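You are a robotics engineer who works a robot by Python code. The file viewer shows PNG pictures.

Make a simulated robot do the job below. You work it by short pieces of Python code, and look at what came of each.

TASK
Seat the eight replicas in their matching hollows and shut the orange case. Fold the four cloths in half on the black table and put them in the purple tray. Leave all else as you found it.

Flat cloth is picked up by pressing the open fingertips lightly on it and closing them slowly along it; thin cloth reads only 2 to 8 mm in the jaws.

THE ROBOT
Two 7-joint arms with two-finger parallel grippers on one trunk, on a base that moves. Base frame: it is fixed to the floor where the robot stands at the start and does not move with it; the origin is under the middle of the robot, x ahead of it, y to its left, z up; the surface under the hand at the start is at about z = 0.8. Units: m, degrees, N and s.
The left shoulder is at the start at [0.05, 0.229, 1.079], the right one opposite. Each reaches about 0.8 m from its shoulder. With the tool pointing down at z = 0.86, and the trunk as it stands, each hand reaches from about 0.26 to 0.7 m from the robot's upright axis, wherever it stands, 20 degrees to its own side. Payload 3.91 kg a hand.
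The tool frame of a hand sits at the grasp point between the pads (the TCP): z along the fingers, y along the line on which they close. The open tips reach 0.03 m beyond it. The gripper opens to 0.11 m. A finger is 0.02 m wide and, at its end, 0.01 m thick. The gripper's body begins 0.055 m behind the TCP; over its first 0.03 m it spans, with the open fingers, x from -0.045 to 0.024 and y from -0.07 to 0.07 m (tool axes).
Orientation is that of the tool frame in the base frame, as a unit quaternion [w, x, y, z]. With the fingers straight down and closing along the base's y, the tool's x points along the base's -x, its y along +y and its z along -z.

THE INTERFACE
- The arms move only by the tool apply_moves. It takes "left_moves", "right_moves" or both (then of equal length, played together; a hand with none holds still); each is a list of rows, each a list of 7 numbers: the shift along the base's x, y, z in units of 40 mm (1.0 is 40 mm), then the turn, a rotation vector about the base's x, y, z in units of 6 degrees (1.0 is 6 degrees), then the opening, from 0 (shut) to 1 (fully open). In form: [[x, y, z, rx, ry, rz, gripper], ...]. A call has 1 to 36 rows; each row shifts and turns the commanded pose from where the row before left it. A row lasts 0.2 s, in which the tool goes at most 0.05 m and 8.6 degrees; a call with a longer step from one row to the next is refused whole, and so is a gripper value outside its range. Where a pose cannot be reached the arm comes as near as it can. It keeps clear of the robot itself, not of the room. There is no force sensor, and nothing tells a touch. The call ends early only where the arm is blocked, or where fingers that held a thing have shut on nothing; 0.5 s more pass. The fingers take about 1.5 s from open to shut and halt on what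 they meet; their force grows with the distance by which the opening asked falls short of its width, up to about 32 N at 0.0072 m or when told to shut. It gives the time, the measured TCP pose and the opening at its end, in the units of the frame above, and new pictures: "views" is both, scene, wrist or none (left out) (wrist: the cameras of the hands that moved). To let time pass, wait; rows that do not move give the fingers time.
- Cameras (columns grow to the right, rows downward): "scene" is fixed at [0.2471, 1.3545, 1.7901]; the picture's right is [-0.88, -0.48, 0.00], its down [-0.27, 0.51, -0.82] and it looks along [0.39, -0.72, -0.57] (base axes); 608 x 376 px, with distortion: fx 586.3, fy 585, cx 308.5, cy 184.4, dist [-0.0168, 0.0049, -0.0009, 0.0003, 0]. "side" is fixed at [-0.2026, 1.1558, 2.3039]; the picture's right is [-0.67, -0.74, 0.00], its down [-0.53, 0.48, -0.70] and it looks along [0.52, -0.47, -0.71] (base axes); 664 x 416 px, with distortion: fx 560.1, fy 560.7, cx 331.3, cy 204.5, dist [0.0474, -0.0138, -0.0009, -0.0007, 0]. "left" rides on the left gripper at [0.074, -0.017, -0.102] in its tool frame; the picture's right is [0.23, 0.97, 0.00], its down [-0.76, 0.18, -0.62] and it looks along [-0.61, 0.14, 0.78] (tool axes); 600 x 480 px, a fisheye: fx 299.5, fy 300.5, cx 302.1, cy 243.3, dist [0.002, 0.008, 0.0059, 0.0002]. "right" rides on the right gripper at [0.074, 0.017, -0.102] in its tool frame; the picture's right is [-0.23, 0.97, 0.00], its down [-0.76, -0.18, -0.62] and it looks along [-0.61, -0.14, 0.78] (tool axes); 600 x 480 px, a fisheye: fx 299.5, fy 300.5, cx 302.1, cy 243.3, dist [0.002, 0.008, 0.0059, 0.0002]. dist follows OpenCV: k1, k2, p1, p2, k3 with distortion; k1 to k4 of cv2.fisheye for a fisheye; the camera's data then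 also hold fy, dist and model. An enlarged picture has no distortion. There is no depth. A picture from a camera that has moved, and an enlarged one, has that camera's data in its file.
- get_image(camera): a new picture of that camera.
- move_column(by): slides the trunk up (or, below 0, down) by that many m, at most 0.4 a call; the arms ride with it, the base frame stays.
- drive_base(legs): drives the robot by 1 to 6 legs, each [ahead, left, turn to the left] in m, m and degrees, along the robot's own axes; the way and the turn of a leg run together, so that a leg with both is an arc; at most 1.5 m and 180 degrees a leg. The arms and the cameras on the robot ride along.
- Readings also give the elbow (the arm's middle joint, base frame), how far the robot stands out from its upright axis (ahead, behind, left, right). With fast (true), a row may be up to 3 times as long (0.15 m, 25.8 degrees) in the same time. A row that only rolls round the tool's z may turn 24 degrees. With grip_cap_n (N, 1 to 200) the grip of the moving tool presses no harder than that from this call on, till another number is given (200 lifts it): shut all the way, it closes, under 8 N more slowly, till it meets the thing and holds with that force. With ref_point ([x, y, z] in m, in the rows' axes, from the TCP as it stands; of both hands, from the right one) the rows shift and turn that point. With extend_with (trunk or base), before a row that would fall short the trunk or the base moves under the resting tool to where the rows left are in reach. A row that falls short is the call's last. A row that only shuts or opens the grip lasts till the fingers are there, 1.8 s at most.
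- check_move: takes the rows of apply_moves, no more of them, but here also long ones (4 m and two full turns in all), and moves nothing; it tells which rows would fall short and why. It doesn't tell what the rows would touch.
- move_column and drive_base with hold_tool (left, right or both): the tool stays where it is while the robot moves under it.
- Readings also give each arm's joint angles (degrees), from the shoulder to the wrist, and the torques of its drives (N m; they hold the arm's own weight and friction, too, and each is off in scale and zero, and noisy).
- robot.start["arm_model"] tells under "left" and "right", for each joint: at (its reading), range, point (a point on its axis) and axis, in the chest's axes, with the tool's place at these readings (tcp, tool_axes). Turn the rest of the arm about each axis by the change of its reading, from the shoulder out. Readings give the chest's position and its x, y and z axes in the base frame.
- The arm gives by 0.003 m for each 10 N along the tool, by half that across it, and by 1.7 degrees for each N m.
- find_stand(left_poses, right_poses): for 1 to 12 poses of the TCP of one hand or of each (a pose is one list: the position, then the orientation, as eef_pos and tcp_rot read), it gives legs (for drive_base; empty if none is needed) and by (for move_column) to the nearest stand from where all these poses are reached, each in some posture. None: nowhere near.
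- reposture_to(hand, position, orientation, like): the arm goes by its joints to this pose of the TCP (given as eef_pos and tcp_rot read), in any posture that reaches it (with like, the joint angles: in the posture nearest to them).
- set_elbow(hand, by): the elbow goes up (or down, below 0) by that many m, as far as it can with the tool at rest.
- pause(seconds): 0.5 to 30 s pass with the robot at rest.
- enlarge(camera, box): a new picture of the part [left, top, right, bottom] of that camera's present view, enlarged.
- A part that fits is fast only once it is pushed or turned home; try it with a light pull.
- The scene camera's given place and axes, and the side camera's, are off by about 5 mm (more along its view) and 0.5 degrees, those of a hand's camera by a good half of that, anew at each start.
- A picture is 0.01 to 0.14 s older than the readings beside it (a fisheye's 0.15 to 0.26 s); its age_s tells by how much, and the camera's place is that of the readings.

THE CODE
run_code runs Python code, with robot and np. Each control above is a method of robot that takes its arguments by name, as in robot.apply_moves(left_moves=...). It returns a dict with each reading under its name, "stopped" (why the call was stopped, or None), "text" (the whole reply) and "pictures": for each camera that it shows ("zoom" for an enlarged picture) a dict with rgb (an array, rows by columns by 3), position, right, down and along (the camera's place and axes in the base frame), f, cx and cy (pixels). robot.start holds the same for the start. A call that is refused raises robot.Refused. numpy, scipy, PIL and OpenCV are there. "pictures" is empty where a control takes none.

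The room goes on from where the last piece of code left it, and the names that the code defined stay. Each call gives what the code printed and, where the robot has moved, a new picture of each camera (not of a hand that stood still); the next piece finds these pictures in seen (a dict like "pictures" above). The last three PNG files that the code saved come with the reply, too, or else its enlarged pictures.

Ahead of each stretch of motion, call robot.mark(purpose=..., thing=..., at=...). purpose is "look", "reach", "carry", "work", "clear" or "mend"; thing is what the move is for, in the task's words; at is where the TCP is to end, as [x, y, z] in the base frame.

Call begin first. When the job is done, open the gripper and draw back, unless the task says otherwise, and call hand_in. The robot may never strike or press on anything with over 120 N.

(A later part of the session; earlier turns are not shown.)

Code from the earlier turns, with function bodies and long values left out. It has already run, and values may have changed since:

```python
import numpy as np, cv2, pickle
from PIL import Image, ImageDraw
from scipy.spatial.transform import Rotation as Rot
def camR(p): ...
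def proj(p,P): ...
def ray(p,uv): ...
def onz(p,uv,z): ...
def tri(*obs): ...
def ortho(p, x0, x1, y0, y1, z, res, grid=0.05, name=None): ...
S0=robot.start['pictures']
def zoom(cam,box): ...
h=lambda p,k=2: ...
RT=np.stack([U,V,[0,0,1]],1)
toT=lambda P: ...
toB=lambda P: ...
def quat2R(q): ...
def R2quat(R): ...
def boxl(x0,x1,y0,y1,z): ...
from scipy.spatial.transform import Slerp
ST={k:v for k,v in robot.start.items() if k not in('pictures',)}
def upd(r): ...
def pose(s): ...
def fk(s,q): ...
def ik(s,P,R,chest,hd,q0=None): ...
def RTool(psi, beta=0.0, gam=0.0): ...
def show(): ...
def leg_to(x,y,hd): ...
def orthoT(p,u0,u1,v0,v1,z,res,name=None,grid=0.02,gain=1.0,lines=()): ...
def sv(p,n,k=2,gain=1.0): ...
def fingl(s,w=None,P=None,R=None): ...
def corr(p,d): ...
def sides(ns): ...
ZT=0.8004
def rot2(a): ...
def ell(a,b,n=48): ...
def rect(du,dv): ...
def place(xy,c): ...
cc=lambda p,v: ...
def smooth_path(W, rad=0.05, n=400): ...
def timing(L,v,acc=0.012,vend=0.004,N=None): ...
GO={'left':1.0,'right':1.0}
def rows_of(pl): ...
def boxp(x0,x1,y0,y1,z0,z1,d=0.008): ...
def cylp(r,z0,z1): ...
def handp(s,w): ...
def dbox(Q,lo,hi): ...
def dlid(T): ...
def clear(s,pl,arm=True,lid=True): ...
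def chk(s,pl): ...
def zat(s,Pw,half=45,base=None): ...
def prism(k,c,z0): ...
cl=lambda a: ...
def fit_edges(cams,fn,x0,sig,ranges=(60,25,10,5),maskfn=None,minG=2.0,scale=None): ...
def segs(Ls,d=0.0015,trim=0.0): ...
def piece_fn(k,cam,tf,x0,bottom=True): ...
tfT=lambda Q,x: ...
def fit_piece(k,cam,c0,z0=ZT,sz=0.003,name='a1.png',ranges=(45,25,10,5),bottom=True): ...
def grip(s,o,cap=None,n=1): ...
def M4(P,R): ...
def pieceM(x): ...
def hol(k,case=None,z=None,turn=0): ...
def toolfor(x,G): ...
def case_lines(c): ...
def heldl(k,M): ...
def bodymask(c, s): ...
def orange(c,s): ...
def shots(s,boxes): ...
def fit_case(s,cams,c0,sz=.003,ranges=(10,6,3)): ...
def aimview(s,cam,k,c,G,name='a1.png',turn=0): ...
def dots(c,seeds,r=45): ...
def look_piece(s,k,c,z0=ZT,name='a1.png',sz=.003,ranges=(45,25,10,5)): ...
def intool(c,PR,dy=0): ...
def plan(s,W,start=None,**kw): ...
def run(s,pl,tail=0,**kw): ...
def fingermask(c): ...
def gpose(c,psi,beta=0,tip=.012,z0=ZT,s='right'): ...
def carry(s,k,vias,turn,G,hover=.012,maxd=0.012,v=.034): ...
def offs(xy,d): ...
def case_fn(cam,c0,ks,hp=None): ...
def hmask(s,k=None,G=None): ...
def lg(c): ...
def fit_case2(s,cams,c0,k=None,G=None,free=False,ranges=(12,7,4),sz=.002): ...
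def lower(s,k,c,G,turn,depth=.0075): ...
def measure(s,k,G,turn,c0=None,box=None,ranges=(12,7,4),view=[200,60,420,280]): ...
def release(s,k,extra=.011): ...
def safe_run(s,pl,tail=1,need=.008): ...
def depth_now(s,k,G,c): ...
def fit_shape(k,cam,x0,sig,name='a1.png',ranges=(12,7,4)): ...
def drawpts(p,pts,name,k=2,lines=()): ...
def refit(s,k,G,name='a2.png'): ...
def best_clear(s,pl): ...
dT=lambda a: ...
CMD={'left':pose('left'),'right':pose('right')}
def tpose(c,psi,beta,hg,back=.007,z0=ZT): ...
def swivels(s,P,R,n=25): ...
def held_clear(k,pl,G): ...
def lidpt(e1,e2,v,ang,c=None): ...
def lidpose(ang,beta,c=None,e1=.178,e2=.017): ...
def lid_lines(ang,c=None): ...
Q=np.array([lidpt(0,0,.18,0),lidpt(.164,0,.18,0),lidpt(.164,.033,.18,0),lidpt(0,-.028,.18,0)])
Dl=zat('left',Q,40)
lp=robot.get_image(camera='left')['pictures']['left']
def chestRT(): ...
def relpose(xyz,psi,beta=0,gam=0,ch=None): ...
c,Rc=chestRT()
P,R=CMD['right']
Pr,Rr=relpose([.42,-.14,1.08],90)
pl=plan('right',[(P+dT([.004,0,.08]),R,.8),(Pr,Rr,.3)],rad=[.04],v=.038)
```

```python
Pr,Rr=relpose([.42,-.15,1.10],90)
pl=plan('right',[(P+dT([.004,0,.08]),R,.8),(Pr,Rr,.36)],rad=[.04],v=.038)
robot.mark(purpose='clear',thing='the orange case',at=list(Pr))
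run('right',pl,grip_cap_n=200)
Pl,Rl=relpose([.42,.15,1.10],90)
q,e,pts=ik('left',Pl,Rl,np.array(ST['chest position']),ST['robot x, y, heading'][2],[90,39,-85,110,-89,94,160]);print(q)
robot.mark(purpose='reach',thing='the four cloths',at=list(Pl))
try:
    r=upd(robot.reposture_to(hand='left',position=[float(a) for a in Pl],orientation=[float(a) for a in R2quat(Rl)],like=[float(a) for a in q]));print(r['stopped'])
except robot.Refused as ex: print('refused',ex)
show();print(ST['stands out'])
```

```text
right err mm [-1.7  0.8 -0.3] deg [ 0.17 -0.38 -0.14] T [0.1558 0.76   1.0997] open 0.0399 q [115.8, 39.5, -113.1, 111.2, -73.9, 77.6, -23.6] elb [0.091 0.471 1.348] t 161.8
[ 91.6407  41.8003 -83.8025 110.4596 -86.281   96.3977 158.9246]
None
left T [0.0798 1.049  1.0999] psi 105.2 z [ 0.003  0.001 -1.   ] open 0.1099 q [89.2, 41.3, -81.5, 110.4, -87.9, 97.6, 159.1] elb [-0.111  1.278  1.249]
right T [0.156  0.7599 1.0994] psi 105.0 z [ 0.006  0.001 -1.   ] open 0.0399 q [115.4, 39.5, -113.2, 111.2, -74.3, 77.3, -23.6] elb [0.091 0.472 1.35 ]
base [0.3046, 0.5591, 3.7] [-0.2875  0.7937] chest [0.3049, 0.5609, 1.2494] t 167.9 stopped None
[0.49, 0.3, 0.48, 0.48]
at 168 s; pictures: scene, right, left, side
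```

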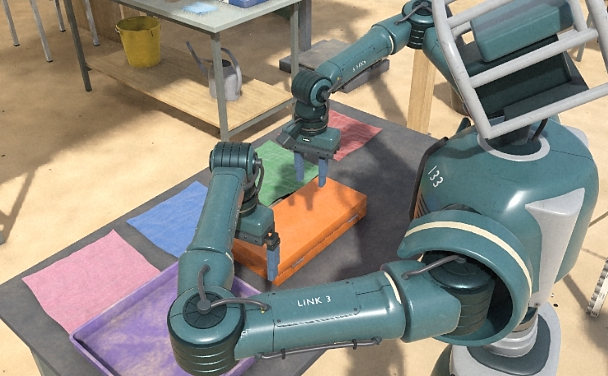

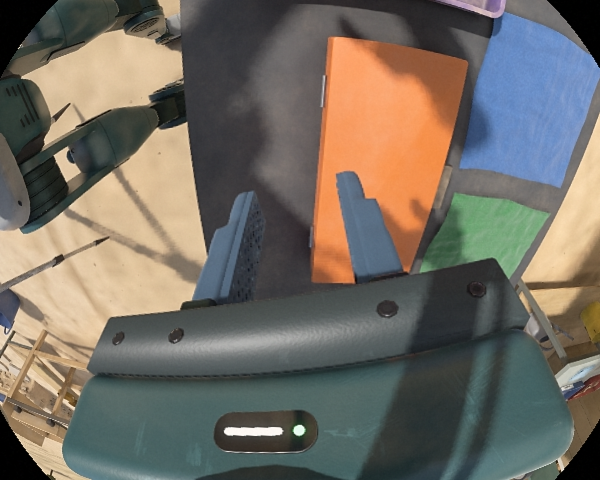

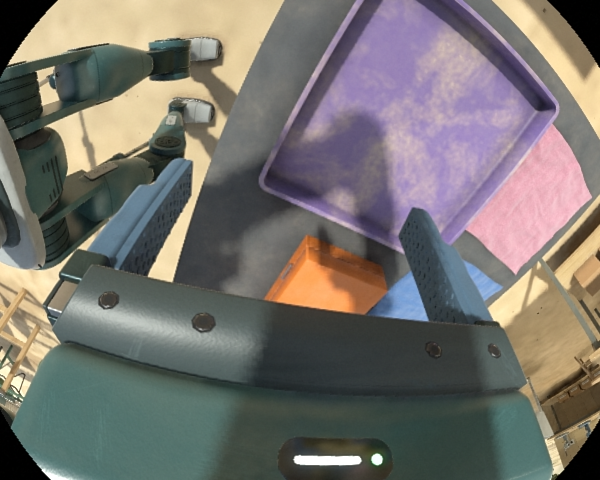

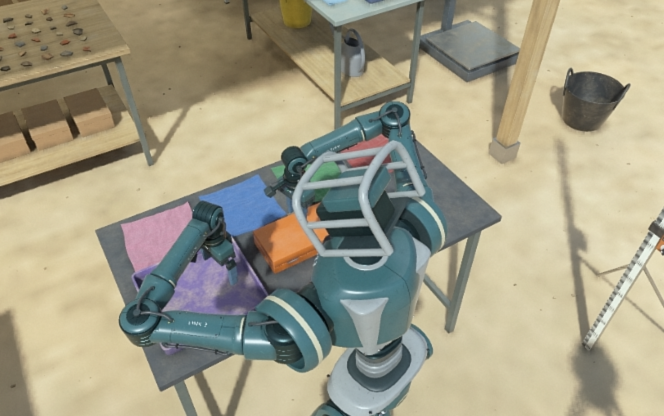

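```python
lp=seen['left'];c,Rc=chestRT()
print('feet',((onz(lp,[(222,40),(222,58),(214,104),(213,123)],0.02)-[c[0],c[1],0])@Rc).round(2))
print('blue leg',toT([.93,2.02,0]),'wood leg',toT(onz(S0['side'],[(151,165)],0)),'wood top',toT(onz(S0['side'],[(131,52),(0,97)],0.8)),'steel',toT(onz(S0['side'],[(338,128),(412,101)],0)))
def tleg(u,v,hd):
    b=toB([u,v,0]);return leg_to(b[0],b[1],hd-11.3)
robot.mark(purpose='reach',thing='the four cloths',at=list(toB([.545,1.2,1.1])))
lg_=tleg(-.38,1.79,0);print(lg_)
r=upd(robot.drive_base(legs=[lg_]));show()
a=orthoT(robot.get_image(camera='left')['pictures']['left'],-.8,2.4,.6,3.2,0,.004,grid=.5);b=orthoT(robot.get_image(camera='right')['pictures']['right'],-.8,2.4,.6,3.2,0,.004,grid=.5)
Image.fromarray(np.hstack([a,b])).save('a1.png')
```

```text
feet [[ 0.11  0.17  0.02]
 [ 0.12  0.1   0.02]
 [ 0.12 -0.09  0.02]
 [ 0.12 -0.17  0.02]]
blue leg [0.0395 2.3488 0.    ] wood leg [[1.9061 0.8814 0.    ]] wood top [[1.8193 0.8229 0.8   ]
 [1.7299 1.4489 0.8   ]] steel [[ 1.6275 -0.301   0.    ]
 [ 1.6187 -0.9066  0.    ]]
[0.038436813015721584, 1.0027593866026006, -15.0]
left T [0.0571 1.923  1.0996] psi 88.2 z [ 0.002 -0.001 -1.   ] open 0.1099 q [89.2, 41.4, -81.5, 110.4, -87.9, 97.6, 159.0] elb [-0.06   2.197  1.249]
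right T [0.0459 1.6235 1.0996] psi 88.1 z [ 0.006  0.    -1.   ] open 0.0399 q [115.4, 39.6, -113.2, 111.3, -74.3, 77.3, -23.6] elb [-0.1    1.366  1.35 ]
base [0.4194, 1.5467, -13.1] [-0.3684  1.7846] chest [0.4207, 1.549, 1.2493] t 176.8 stopped None
at 177 s; pictures: scene, right, left, side, a1.png
```

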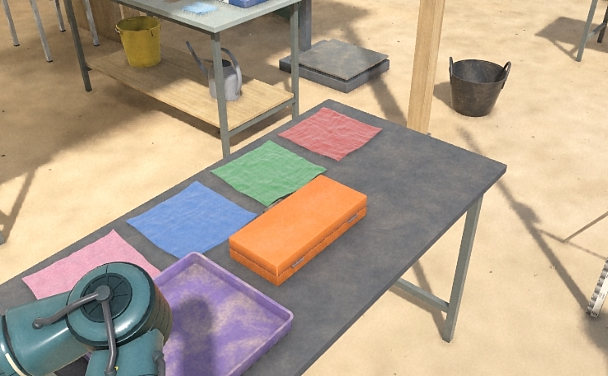

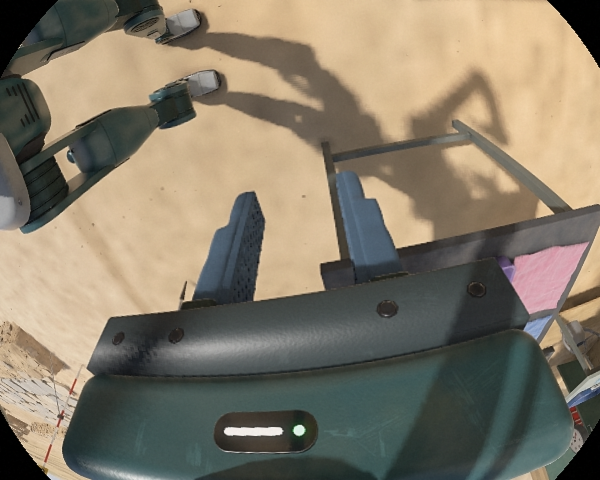

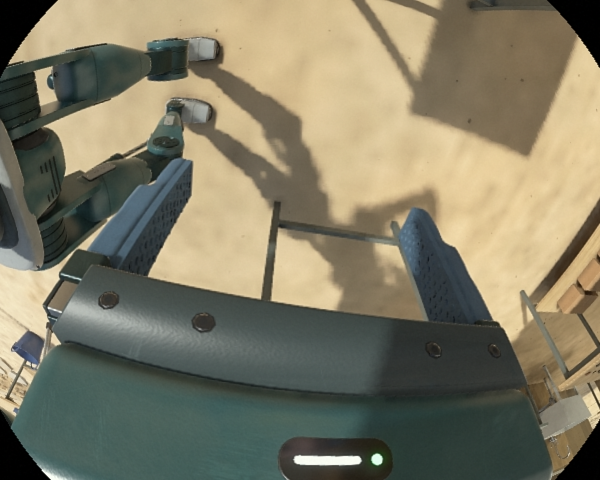

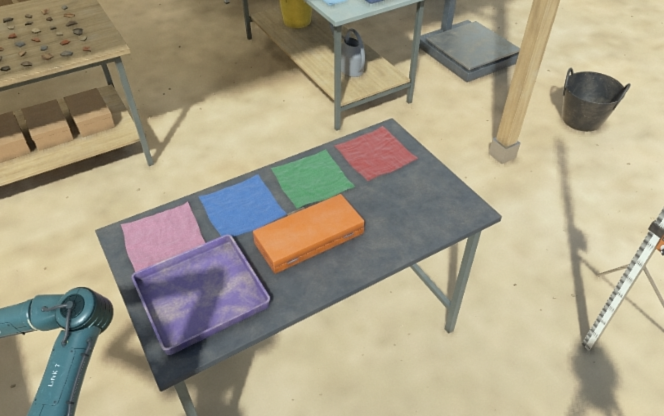

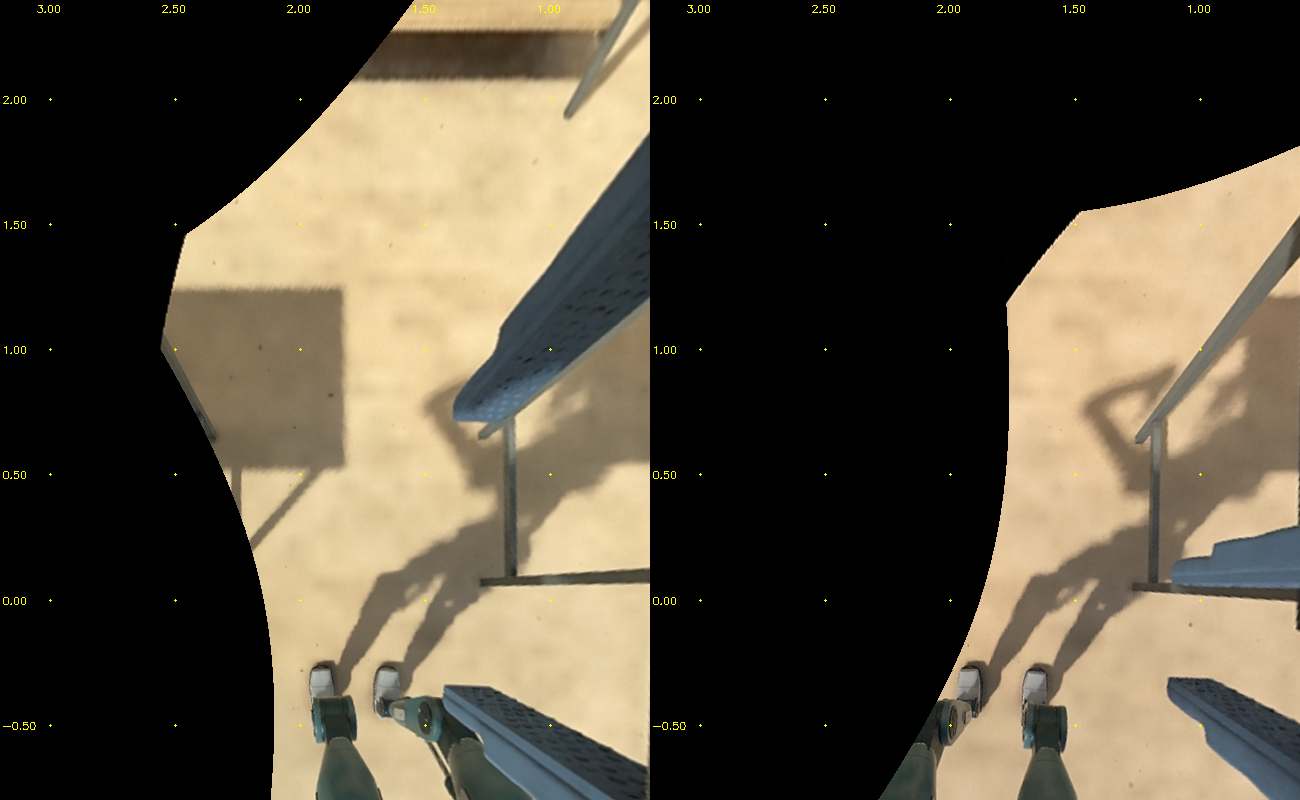

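```python
K0=[zoom('scene',[120,170,270,265]),zoom('scene',[205,130,335,215]),zoom('scene',[270,100,390,170]),zoom('side',[112,190,215,280]),zoom('side',[190,165,295,245]),zoom('side',[265,140,362,215]),zoom('side',[330,118,425,188])]
Kfull=[robot.get_image(camera='side')['pictures']['side'],robot.get_image(camera='scene')['pictures']['scene']]
a=orthoT([cc(p,'side') for p in [Kfull[0]]+K0[3:]],0.36,0.73,0.0,1.32,.803,.001,grid=.05);b=orthoT([cc(p,'scene') for p in [S0['scene']]+K0[:3]],0.36,0.73,0.0,1.32,.803,.001,grid=.05)
Image.fromarray(np.vstack([a,b])).save('a1.png')
l1=tleg(.86,1.79,0)
def leg_between(a,b):
    d=rot2(-a[2])@(np.array(b[:2])-a[:2]);w=np.radians(b[2]-a[2])
    if abs(w)>1e-4: d=np.linalg.solve(np.array([[np.sin(w),np.cos(w)-1],[1-np.cos(w),np.sin(w)]])/w,d)
    return [float(d[0]),float(d[1]),float(b[2]-a[2])]
l2=leg_between([.86,1.79,0],[1.03,1.13,-179]);print(l1,l2)
r=upd(robot.drive_base(legs=[l1]));show()
b=ST['robot x, y, heading'];a=np.r_[toT([b[0],b[1],0])[:2],b[2]+11.3]
l2=leg_between(a,[1.03,1.13,max(-179.5+a[2],-180)]);print(l2)
r=upd(robot.drive_base(legs=[l2]));show()
```

```text
[1.228242383241129, 0.02469260553127201, 1.8000000000000114] [1.0332834250019876, 0.2565547418068298, -179.0]
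left T [1.2759 1.9094 1.0995] psi 88.1 z [ 0.003  0.    -1.   ] open 0.1099 q [89.2, 41.4, -81.5, 110.4, -87.8, 97.6, 158.9] elb [1.158 2.184 1.249]
right T [1.2643 1.6101 1.0992] psi 88.0 z [ 0.003  0.    -1.   ] open 0.0399 q [115.4, 39.5, -113.2, 111.3, -74.2, 77.3, -23.7] elb [1.117 1.354 1.35 ]
base [1.6103, 1.2942, -13.1] [0.8489 1.7704] chest [1.6133, 1.2977, 1.2492] t 182.7 stopped None
[0.9913759502321798, 0.29732857084825426, -178.2]
left T [0.6436 0.9652 1.0999] psi -86.1 z [-0.003  0.002 -1.   ] open 0.1099 q [89.2, 41.4, -81.5, 110.4, -87.8, 97.6, 159.0] elb [0.787 0.705 1.249]
right T [0.6251 1.2642 1.1   ] psi -86.2 z [-0.006 -0.001 -1.   ] open 0.0399 q [115.4, 39.6, -113.2, 111.3, -74.3, 77.3, -23.7] elb [0.744 1.534 1.35 ]
base [1.6824, 0.634, 172.7] [1.0489 1.1371] chest [1.6875, 0.6388, 1.2492] t 190.3 stopped None
at 190 s; pictures: scene, right, left, side, a1.png
```

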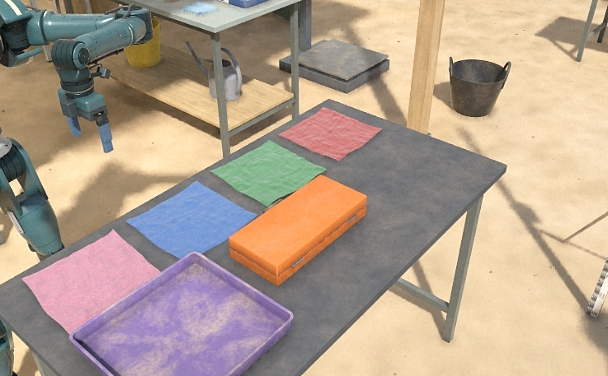

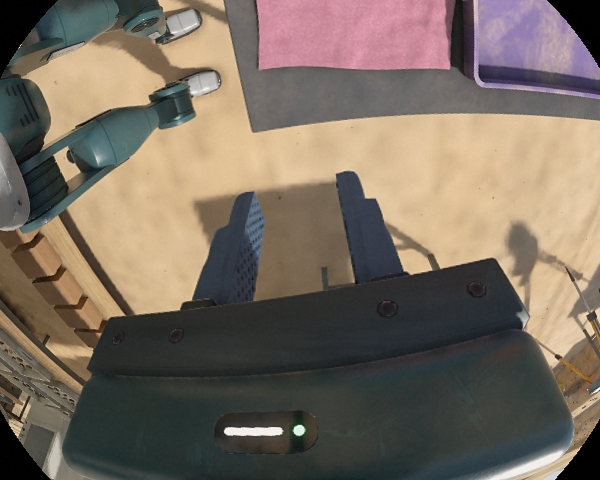

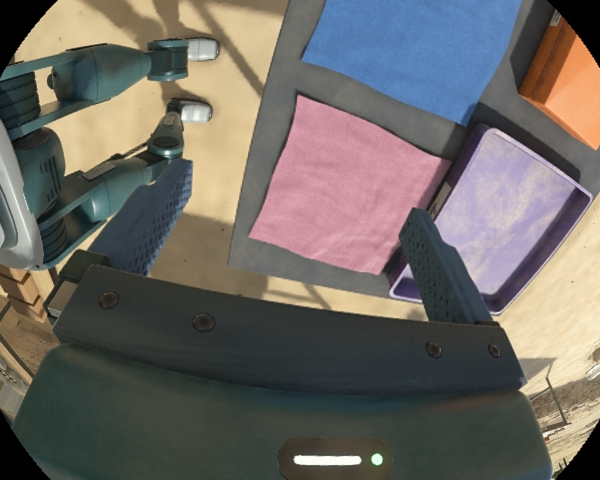

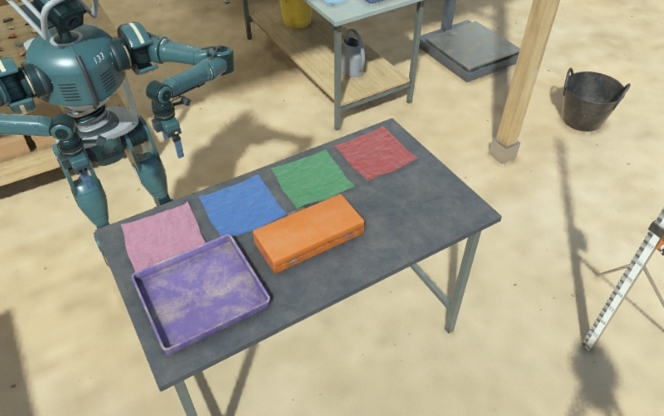

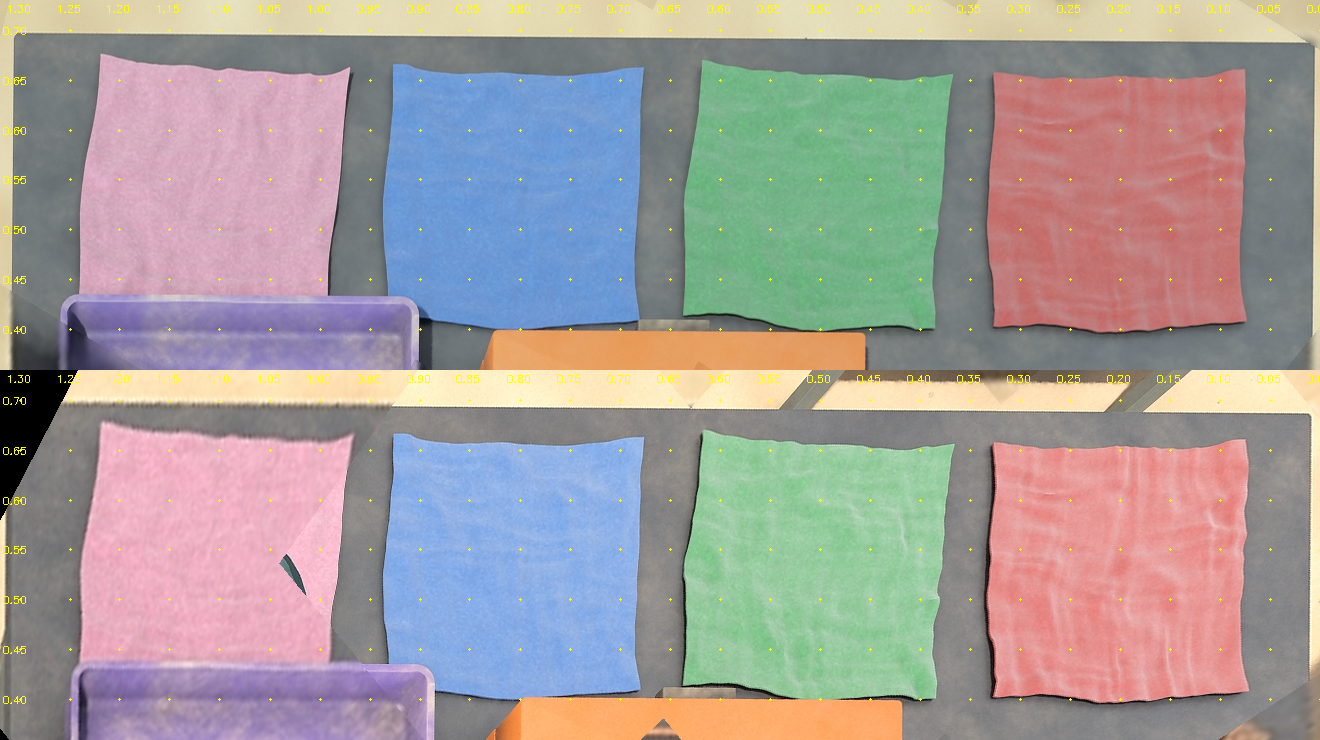

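```python
CMD={'left':pose('left'),'right':pose('right')}
Lp=[seen['left'],zoom('left',[230,70,470,300])];Rp=[seen['right'],zoom('right',[230,0,480,140])]
a=orthoT(Lp,0.36,0.73,0.64,1.32,.803,.0006,grid=.05);b=orthoT(Rp,0.36,0.73,0.64,1.32,.803,.0006,grid=.05)
Image.fromarray(np.vstack([a,b])).save('a1.png')
sv(zoom('left',[400,130,480,210]),'a2.png',2)
```

```text
at 190 s; pictures: a1.png, a2.png
```

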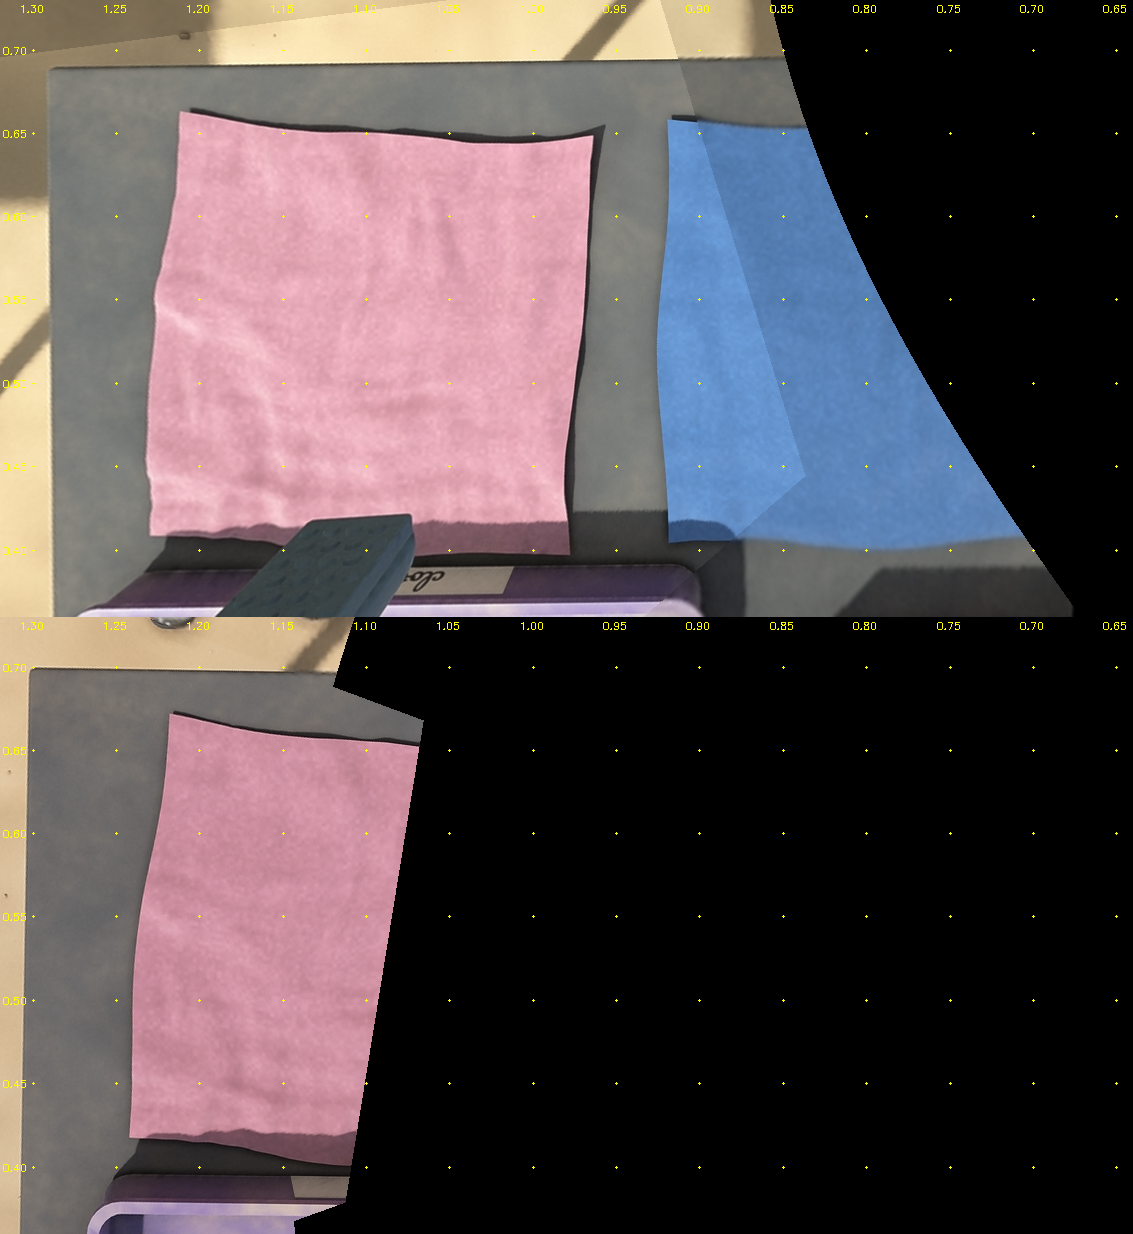

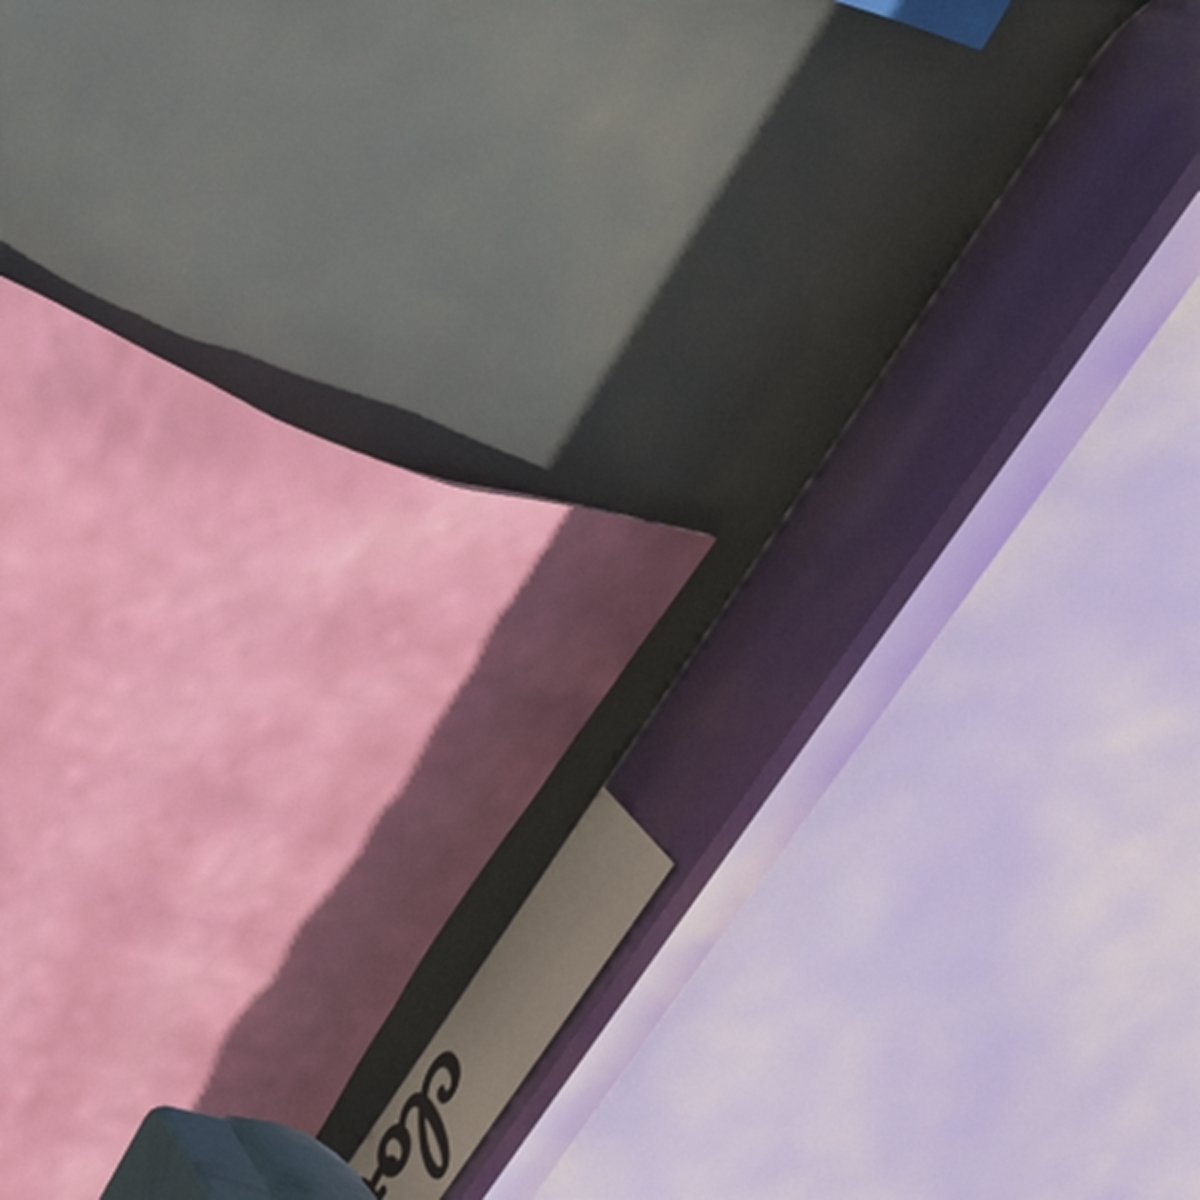

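```python
def smooth2(WL,WR,rad=0.04,n=500):
    m=len(WL);Ls=[]
    for i in range(m-1):
        Ls.append(max([1e-5]+[max(np.linalg.norm(W[i+1][0]-W[i][0]),np.linalg.norm(Rot.from_matrix(W[i+1][1]@W[i][1].T).as_rotvec())*.27,abs(W[i+1][2]-W[i][2])*.04) for W in(WL,WR)]))
    Ls=np.array(Ls);S=np.r_[0,np.cumsum(Ls)];s=np.linspace(0,S[-1],n);out=[]
    for W in(WL,WR):
        P=np.array([np.r_[w[0],w[2]] for w in W]);sl=Slerp(S,Rot.from_matrix([w[1] for w in W]))
        lin=lambda t:np.array([np.interp(t,S,P[:,k]) for k in range(4)])
        X=np.array([lin(t) for t in s]);Rs=sl(np.clip(s,0,S[-1])).as_matrix()
        for i in range(1,m-1):
            r=min(rad if np.isscalar(rad) else rad[i-1],Ls[i-1]*.5,Ls[i]*.5)
            if r<=0: continue
            a,b,c=lin(S[i]-r),lin(S[i]),lin(S[i]+r);Rb=W[i][1]
            ra=Rot.from_matrix(sl(max(0,S[i]-r)).as_matrix()@Rb.T).as_rotvec();rc=Rot.from_matrix(sl(min(S[i]+r,S[-1])).as_matrix()@Rb.T).as_rotvec()
            for j in np.where(abs(s-S[i])<r)[0]:
                t=(s[j]-S[i]+r)/(2*r);X[j]=(1-t)**2*a+2*t*(1-t)*b+t*t*c;Rs[j]=Rot.from_rotvec((1-t)**2*ra+t*t*rc).as_matrix()@Rb
        out.append((X,Rs))
    return s,out
def plan2(WL,WR,v=.03,rad=.04,N=None,**kw):
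    f=lambda s,W:[(CMD[s][0],CMD[s][1],GO[s])]+[(np.asarray(w[0],float),w[1],w[2]) for w in W]
    g,out=smooth2(f('left',WL),f('right',WR),rad);ss=timing(g[-1],v,N=N,**kw)
    return {s:(np.stack([np.interp(ss,g,X[:,k]) for k in range(4)],1),Slerp(g,Rot.from_matrix(Rs))(np.clip(ss,0,g[-1])).as_matrix()) for s,(X,Rs) in zip(('left','right'),out)}
HS=('left','right')
def chk2(pl):
    t=robot.check_move(left_moves=rows_of(pl['left'])[:36],right_moves=rows_of(pl['right'])[:36])['text'];ok='fall short' not in t
    if not ok: print(t[:900])
    return ok
def run2(pl,tail=0,check=True,**kw):
    if check and not chk2(pl): raise RuntimeError('not in reach')
    rw={s:rows_of(pl[s])+[[0]*6+[float(np.clip(pl[s][0][-1,3],0,1))]]*tail for s in HS}
    for i in range(0,len(rw['left']),36):
        r=upd(robot.apply_moves(left_moves=rw['left'][i:i+36],right_moves=rw['right'][i:i+36],**kw))
        if r['stopped']: print('STOPPED',r['stopped']);break
    for s in HS:
        GO[s]=rw[s][-1][6];CMD[s]=pose(s) if r['stopped'] else (pl[s][0][-1,:3].copy(),pl[s][1][-1].copy())
    rep();return r
def rep():
    for s in HS:
        P,R=pose(s);print(s[0],'T',toT(P),'err',((P-CMD[s][0])@RT*1000).round(1),'open',ST[s+'_opening'],'q',np.round(ST[s+'_joint angles']).astype(int),'tq',ST[s+'_joint torques'])
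def tipP(u,v,h,R): return toB([u,v,ZT+h])-R[:,2]*.031
PIN={'left':np.array([.533,.989]),'right':np.array([.5455,1.220])};Rf=RTool(-93.3)
pl=plan2(*[[(tipP(*PIN[s],.10,Rf),Rf,.36),(tipP(*PIN[s],.022,Rf),Rf,.36)] for s in HS],v=.034)
robot.mark(purpose='reach',thing='the pink cloth',at=list(tipP(*PIN['right'],0,Rf)))
run2(pl,tail=2)
def handmaps(u0,u1,v0,v1,z=.804,res=.0005,name='a1.png',marks=True):
    ims=[]
    for s in HS:
        p=robot.get_image(camera=s)['pictures'][s];P,R=pose(s);t=toT(P+R[:,2]*.031);L=[]
        if marks:
            for sg in(-1,1):
                w=ST[s+'_opening']/2;L.append(toT(np.array([[a*.01,sg*(w+b*.01),.031] for a,b in((-1,0),(1,0),(1,1),(-1,1))])@R.T+P))
        ims.append(orthoT(p,u0,u1,v0,v1,z,res,grid=.05,lines=L))
    Image.fromarray(np.hstack(ims)).save(name)
handmaps(.37,.71,.92,1.29,res=.0006)
```

```text
l T [0.5329 0.9893 0.8531] err [-0.1  0.3 -0.3] open 0.0409 q [  68   20  -92   66 -106   73  131] tq [13.16, -0.12, 5.72, 1.21, -0.04, -0.07, -0.01]
r T [0.5452 1.22   0.8533] err [-0.3 -0.  -0.1] open 0.0399 q [  84   19 -121   75  -87   57  -26] tq [14.73, 0.16, 4.64, -0.35, -0.13, -0.15, -0.02]
at 193 s; pictures: scene, right, left, side, a1.png
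```

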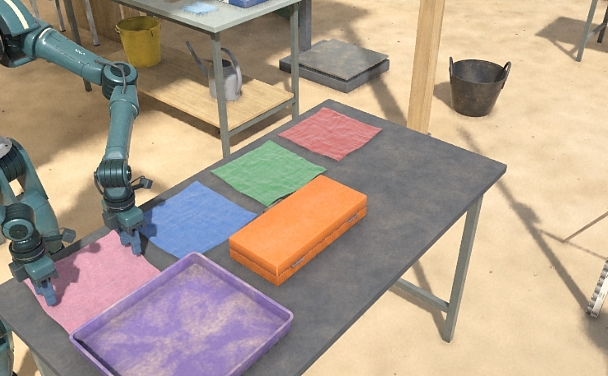

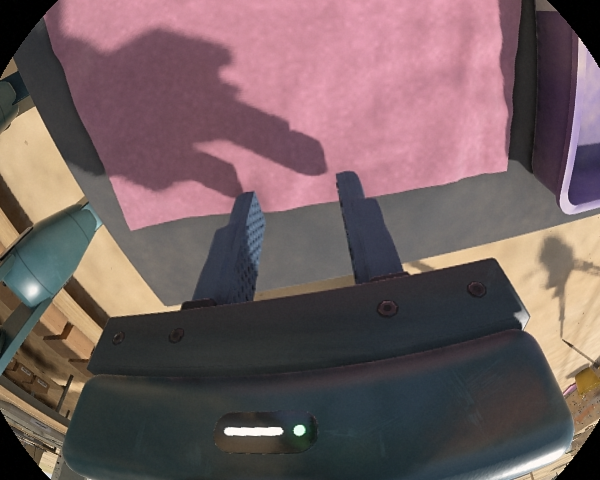

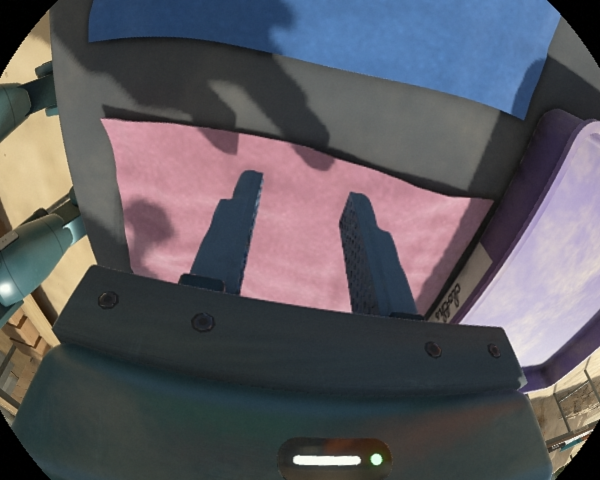

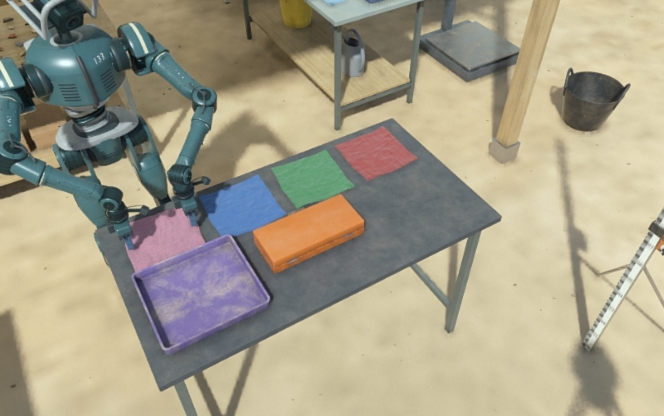

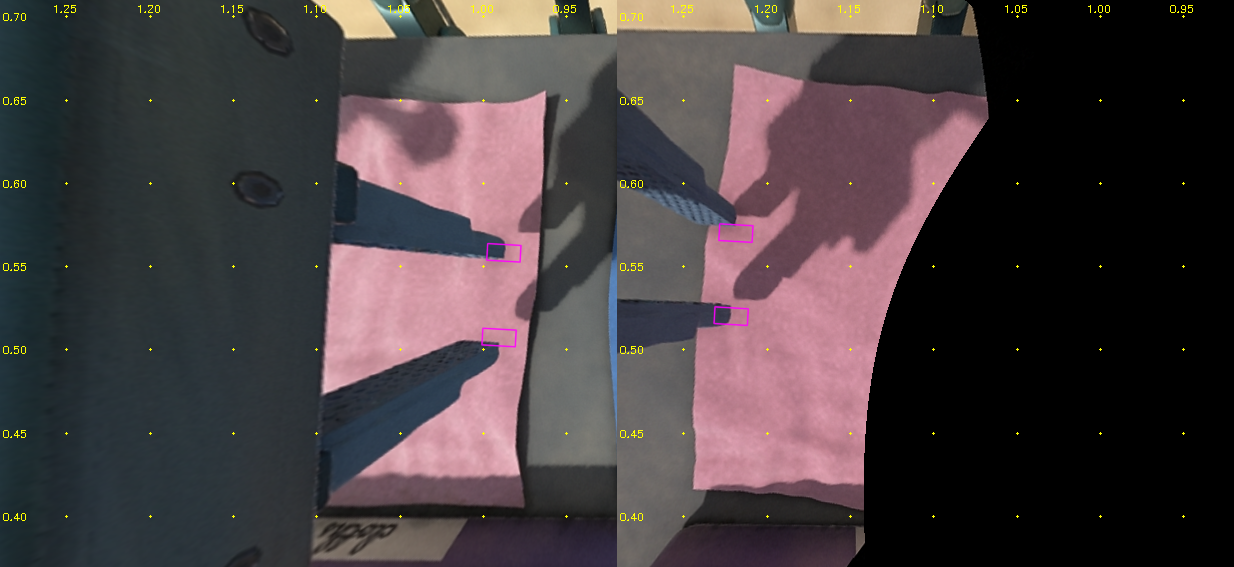

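```python
PIN={'left':np.array([.5305,.985]),'right':np.array([.543,1.223])}
robot.mark(purpose='reach',thing='the pink cloth',at=list(tipP(*PIN['right'],0,Rf)))
run2(plan2(*[[(tipP(*PIN[s],.010,Rf),Rf,.36),(tipP(*PIN[s],-.0015,Rf),Rf,.36)] for s in HS],v=.006,vend=.003),tail=1)
def fz(name='a1.png',box=[210,110,390,290]):
    Image.fromarray(np.hstack([zoom(s,box)['rgb'] for s in HS])).save(name)
fz()
```

```text
l T [0.5308 0.9849 0.8301] err [ 0.3 -0.1  0.2] open 0.0409 q [  66   19  -92   62 -106   71  129] tq [13.48, -0.27, 5.74, 1.01, -0.04, -0.1, -0.01]
r T [0.5424 1.2232 0.8328] err [-0.6  0.2  2.9] open 0.0399 q [  81   18 -121   71  -88   55  -28] tq [12.25, -0.67, 3.55, -0.85, -0.2, -0.42, 0.0]
at 194 s; pictures: scene, right, left, side, a1.png
```

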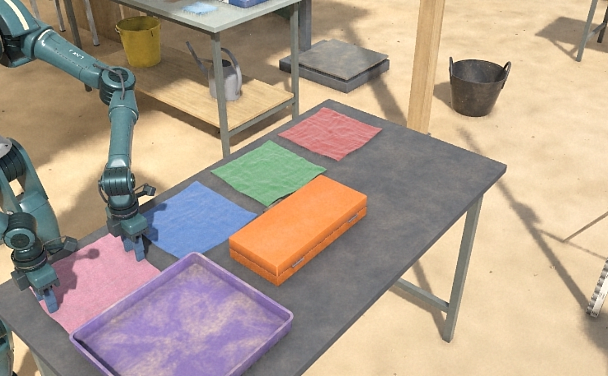

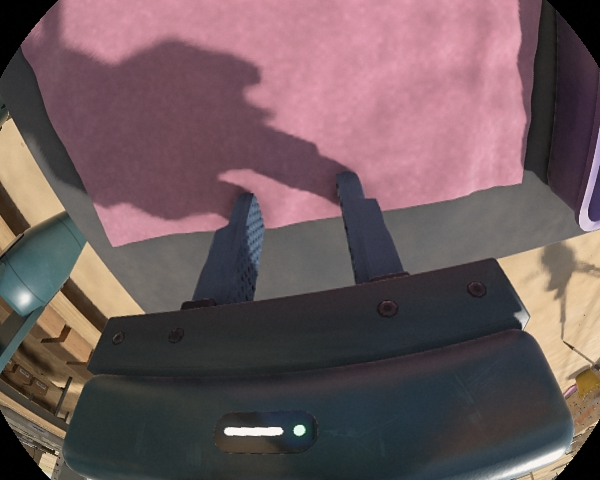

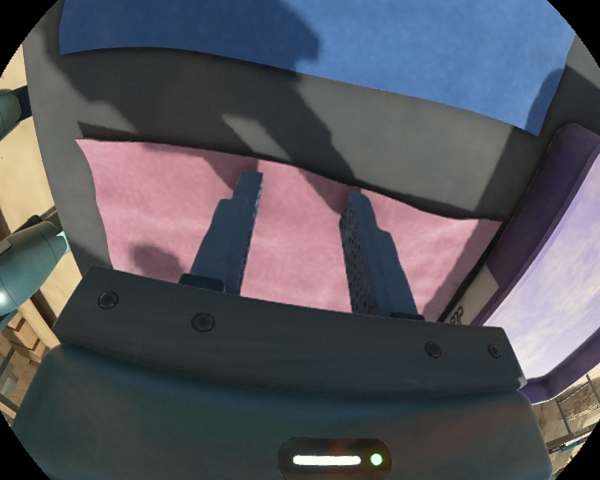

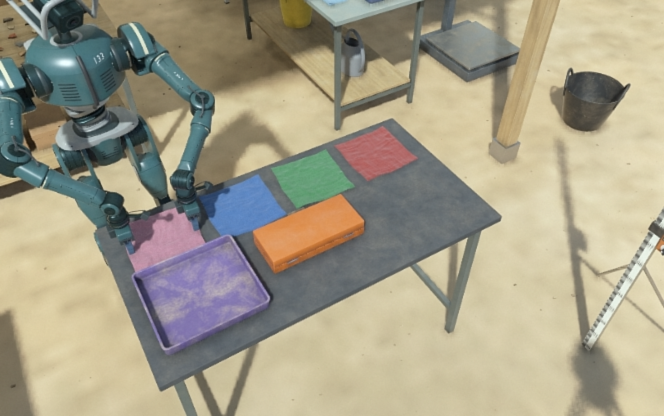

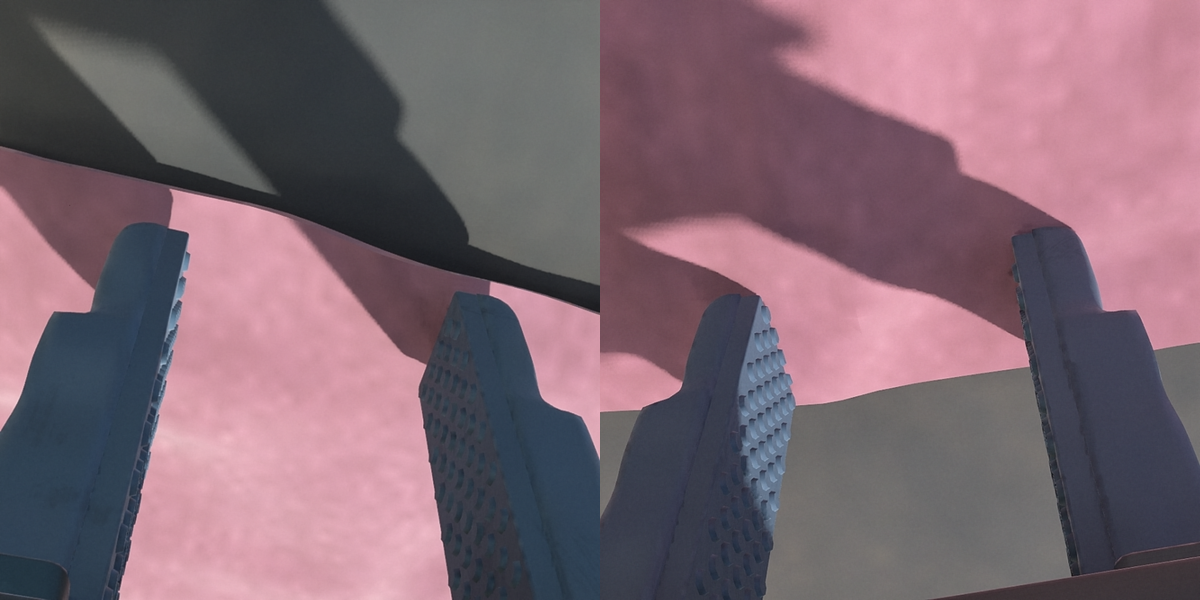

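```python
P,R=CMD['left'];run('left',plan('left',[(P-[0,0,.007],R,.36)],N=3),tail=2);rep();fz()
```

```text
left err mm [-0.6  0.6  1.5] deg [-0.15 -0.17 -0.19] T [0.5299 0.9856 0.8244] open 0.0396 q [65.3, 17.9, -92.4, 59.9, -106.0, 70.2, 127.8] elb [0.752 0.816 1.122] t 196.0
l T [0.5299 0.9856 0.8244] err [-0.6  0.6  1.5] open 0.0396 q [  65   18  -92   60 -106   70  128] tq [11.9, 0.09, 4.62, 1.49, 0.0, -0.14, 0.04]
r T [0.5425 1.2231 0.8328] err [-0.5  0.1  2.9] open 0.0399 q [  81   18 -121   71  -88   55  -28] tq [12.63, -0.01, 4.28, -1.03, -0.09, -0.46, -0.06]
at 196 s; pictures: scene, left, side, a1.png
```

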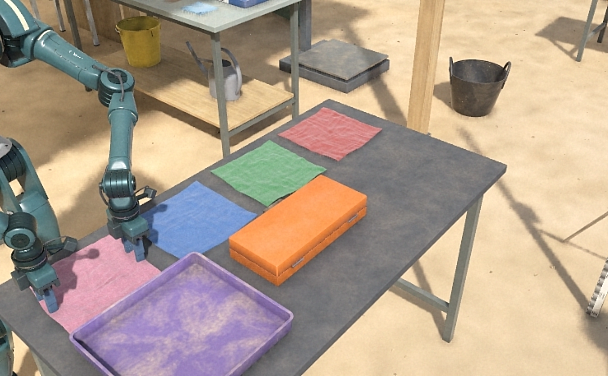

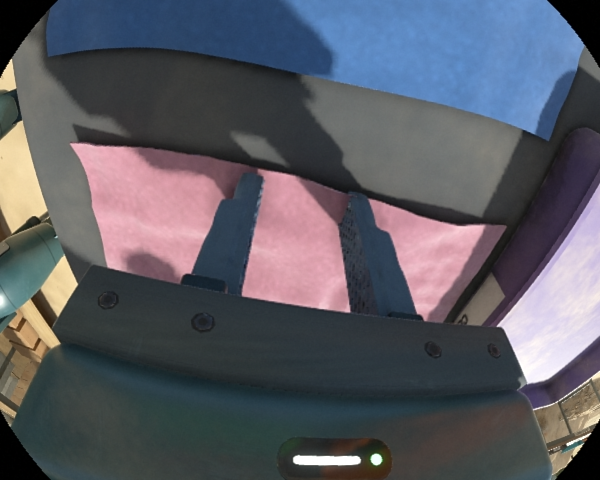

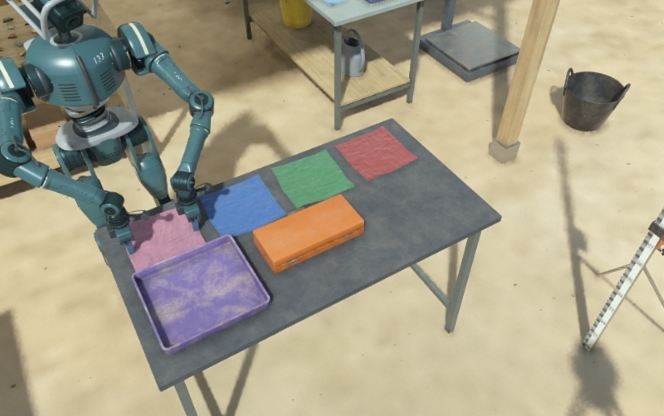

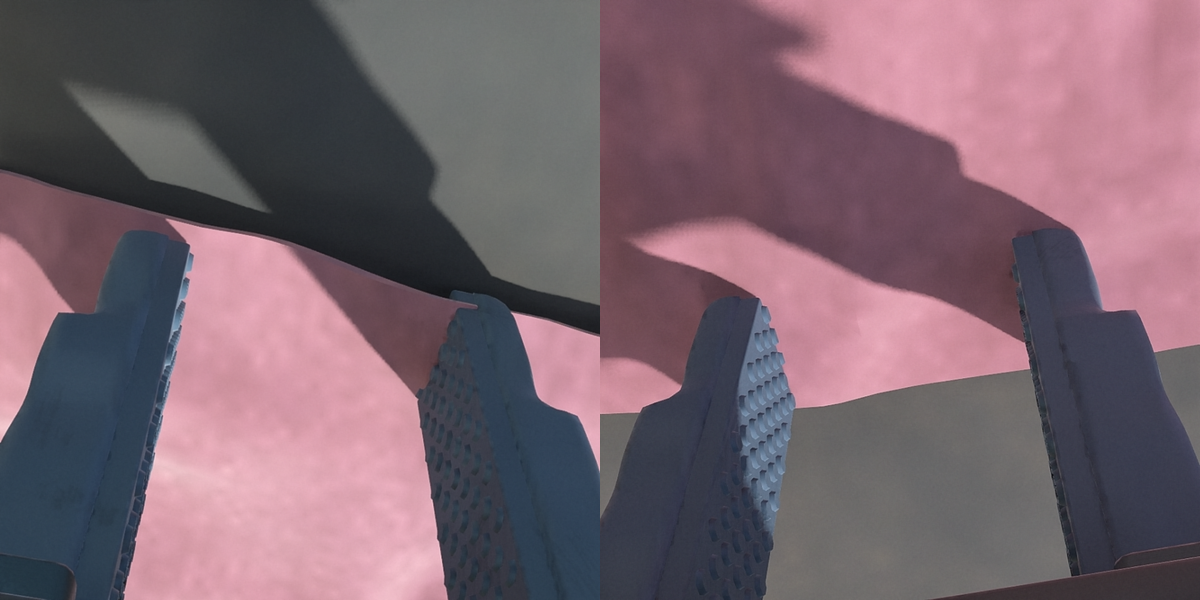

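```python
DZ={'left':-.0084,'right':0.}
def tipP2(s,u,v,h,R): return tipP(u,v,h+DZ[s],R)
def grip2(seq,dz=(0,0),**kw):
    rw={s:[[0,0,(d/.04 if i==0 else 0),0,0,0,o] for i,o in enumerate(seq)] for s,d in zip(HS,dz)}
    r=upd(robot.apply_moves(left_moves=rw['left'],right_moves=rw['right'],**kw));print(r['stopped'])
    for s,d in zip(HS,dz): GO[s]=seq[-1];CMD[s]=(CMD[s][0]+[0,0,d],CMD[s][1])
    rep()
robot.mark(purpose='work',thing='the pink cloth',at=list(tipP(*PIN['right'],0,Rf)))
grip2([.32,.28,.24,.20,.16,.12,0,0],dz=(-.001,0));fz()
```

```text
None
l T [0.5288 0.9861 0.8242] err [-1.7  1.1  2.3] open 0.0023 q [  65   18  -92   60 -106   70  128] tq [10.59, 0.65, 3.61, 0.94, 0.06, 0.48, -0.04]
r T [0.5416 1.2226 0.8327] err [-1.4 -0.4  2.8] open 0.0023 q [  81   18 -121   71  -88   55  -27] tq [12.17, 0.16, 3.63, -0.42, 0.0, 0.06, -0.07]
at 199 s; pictures: scene, right, left, side, a1.png
```

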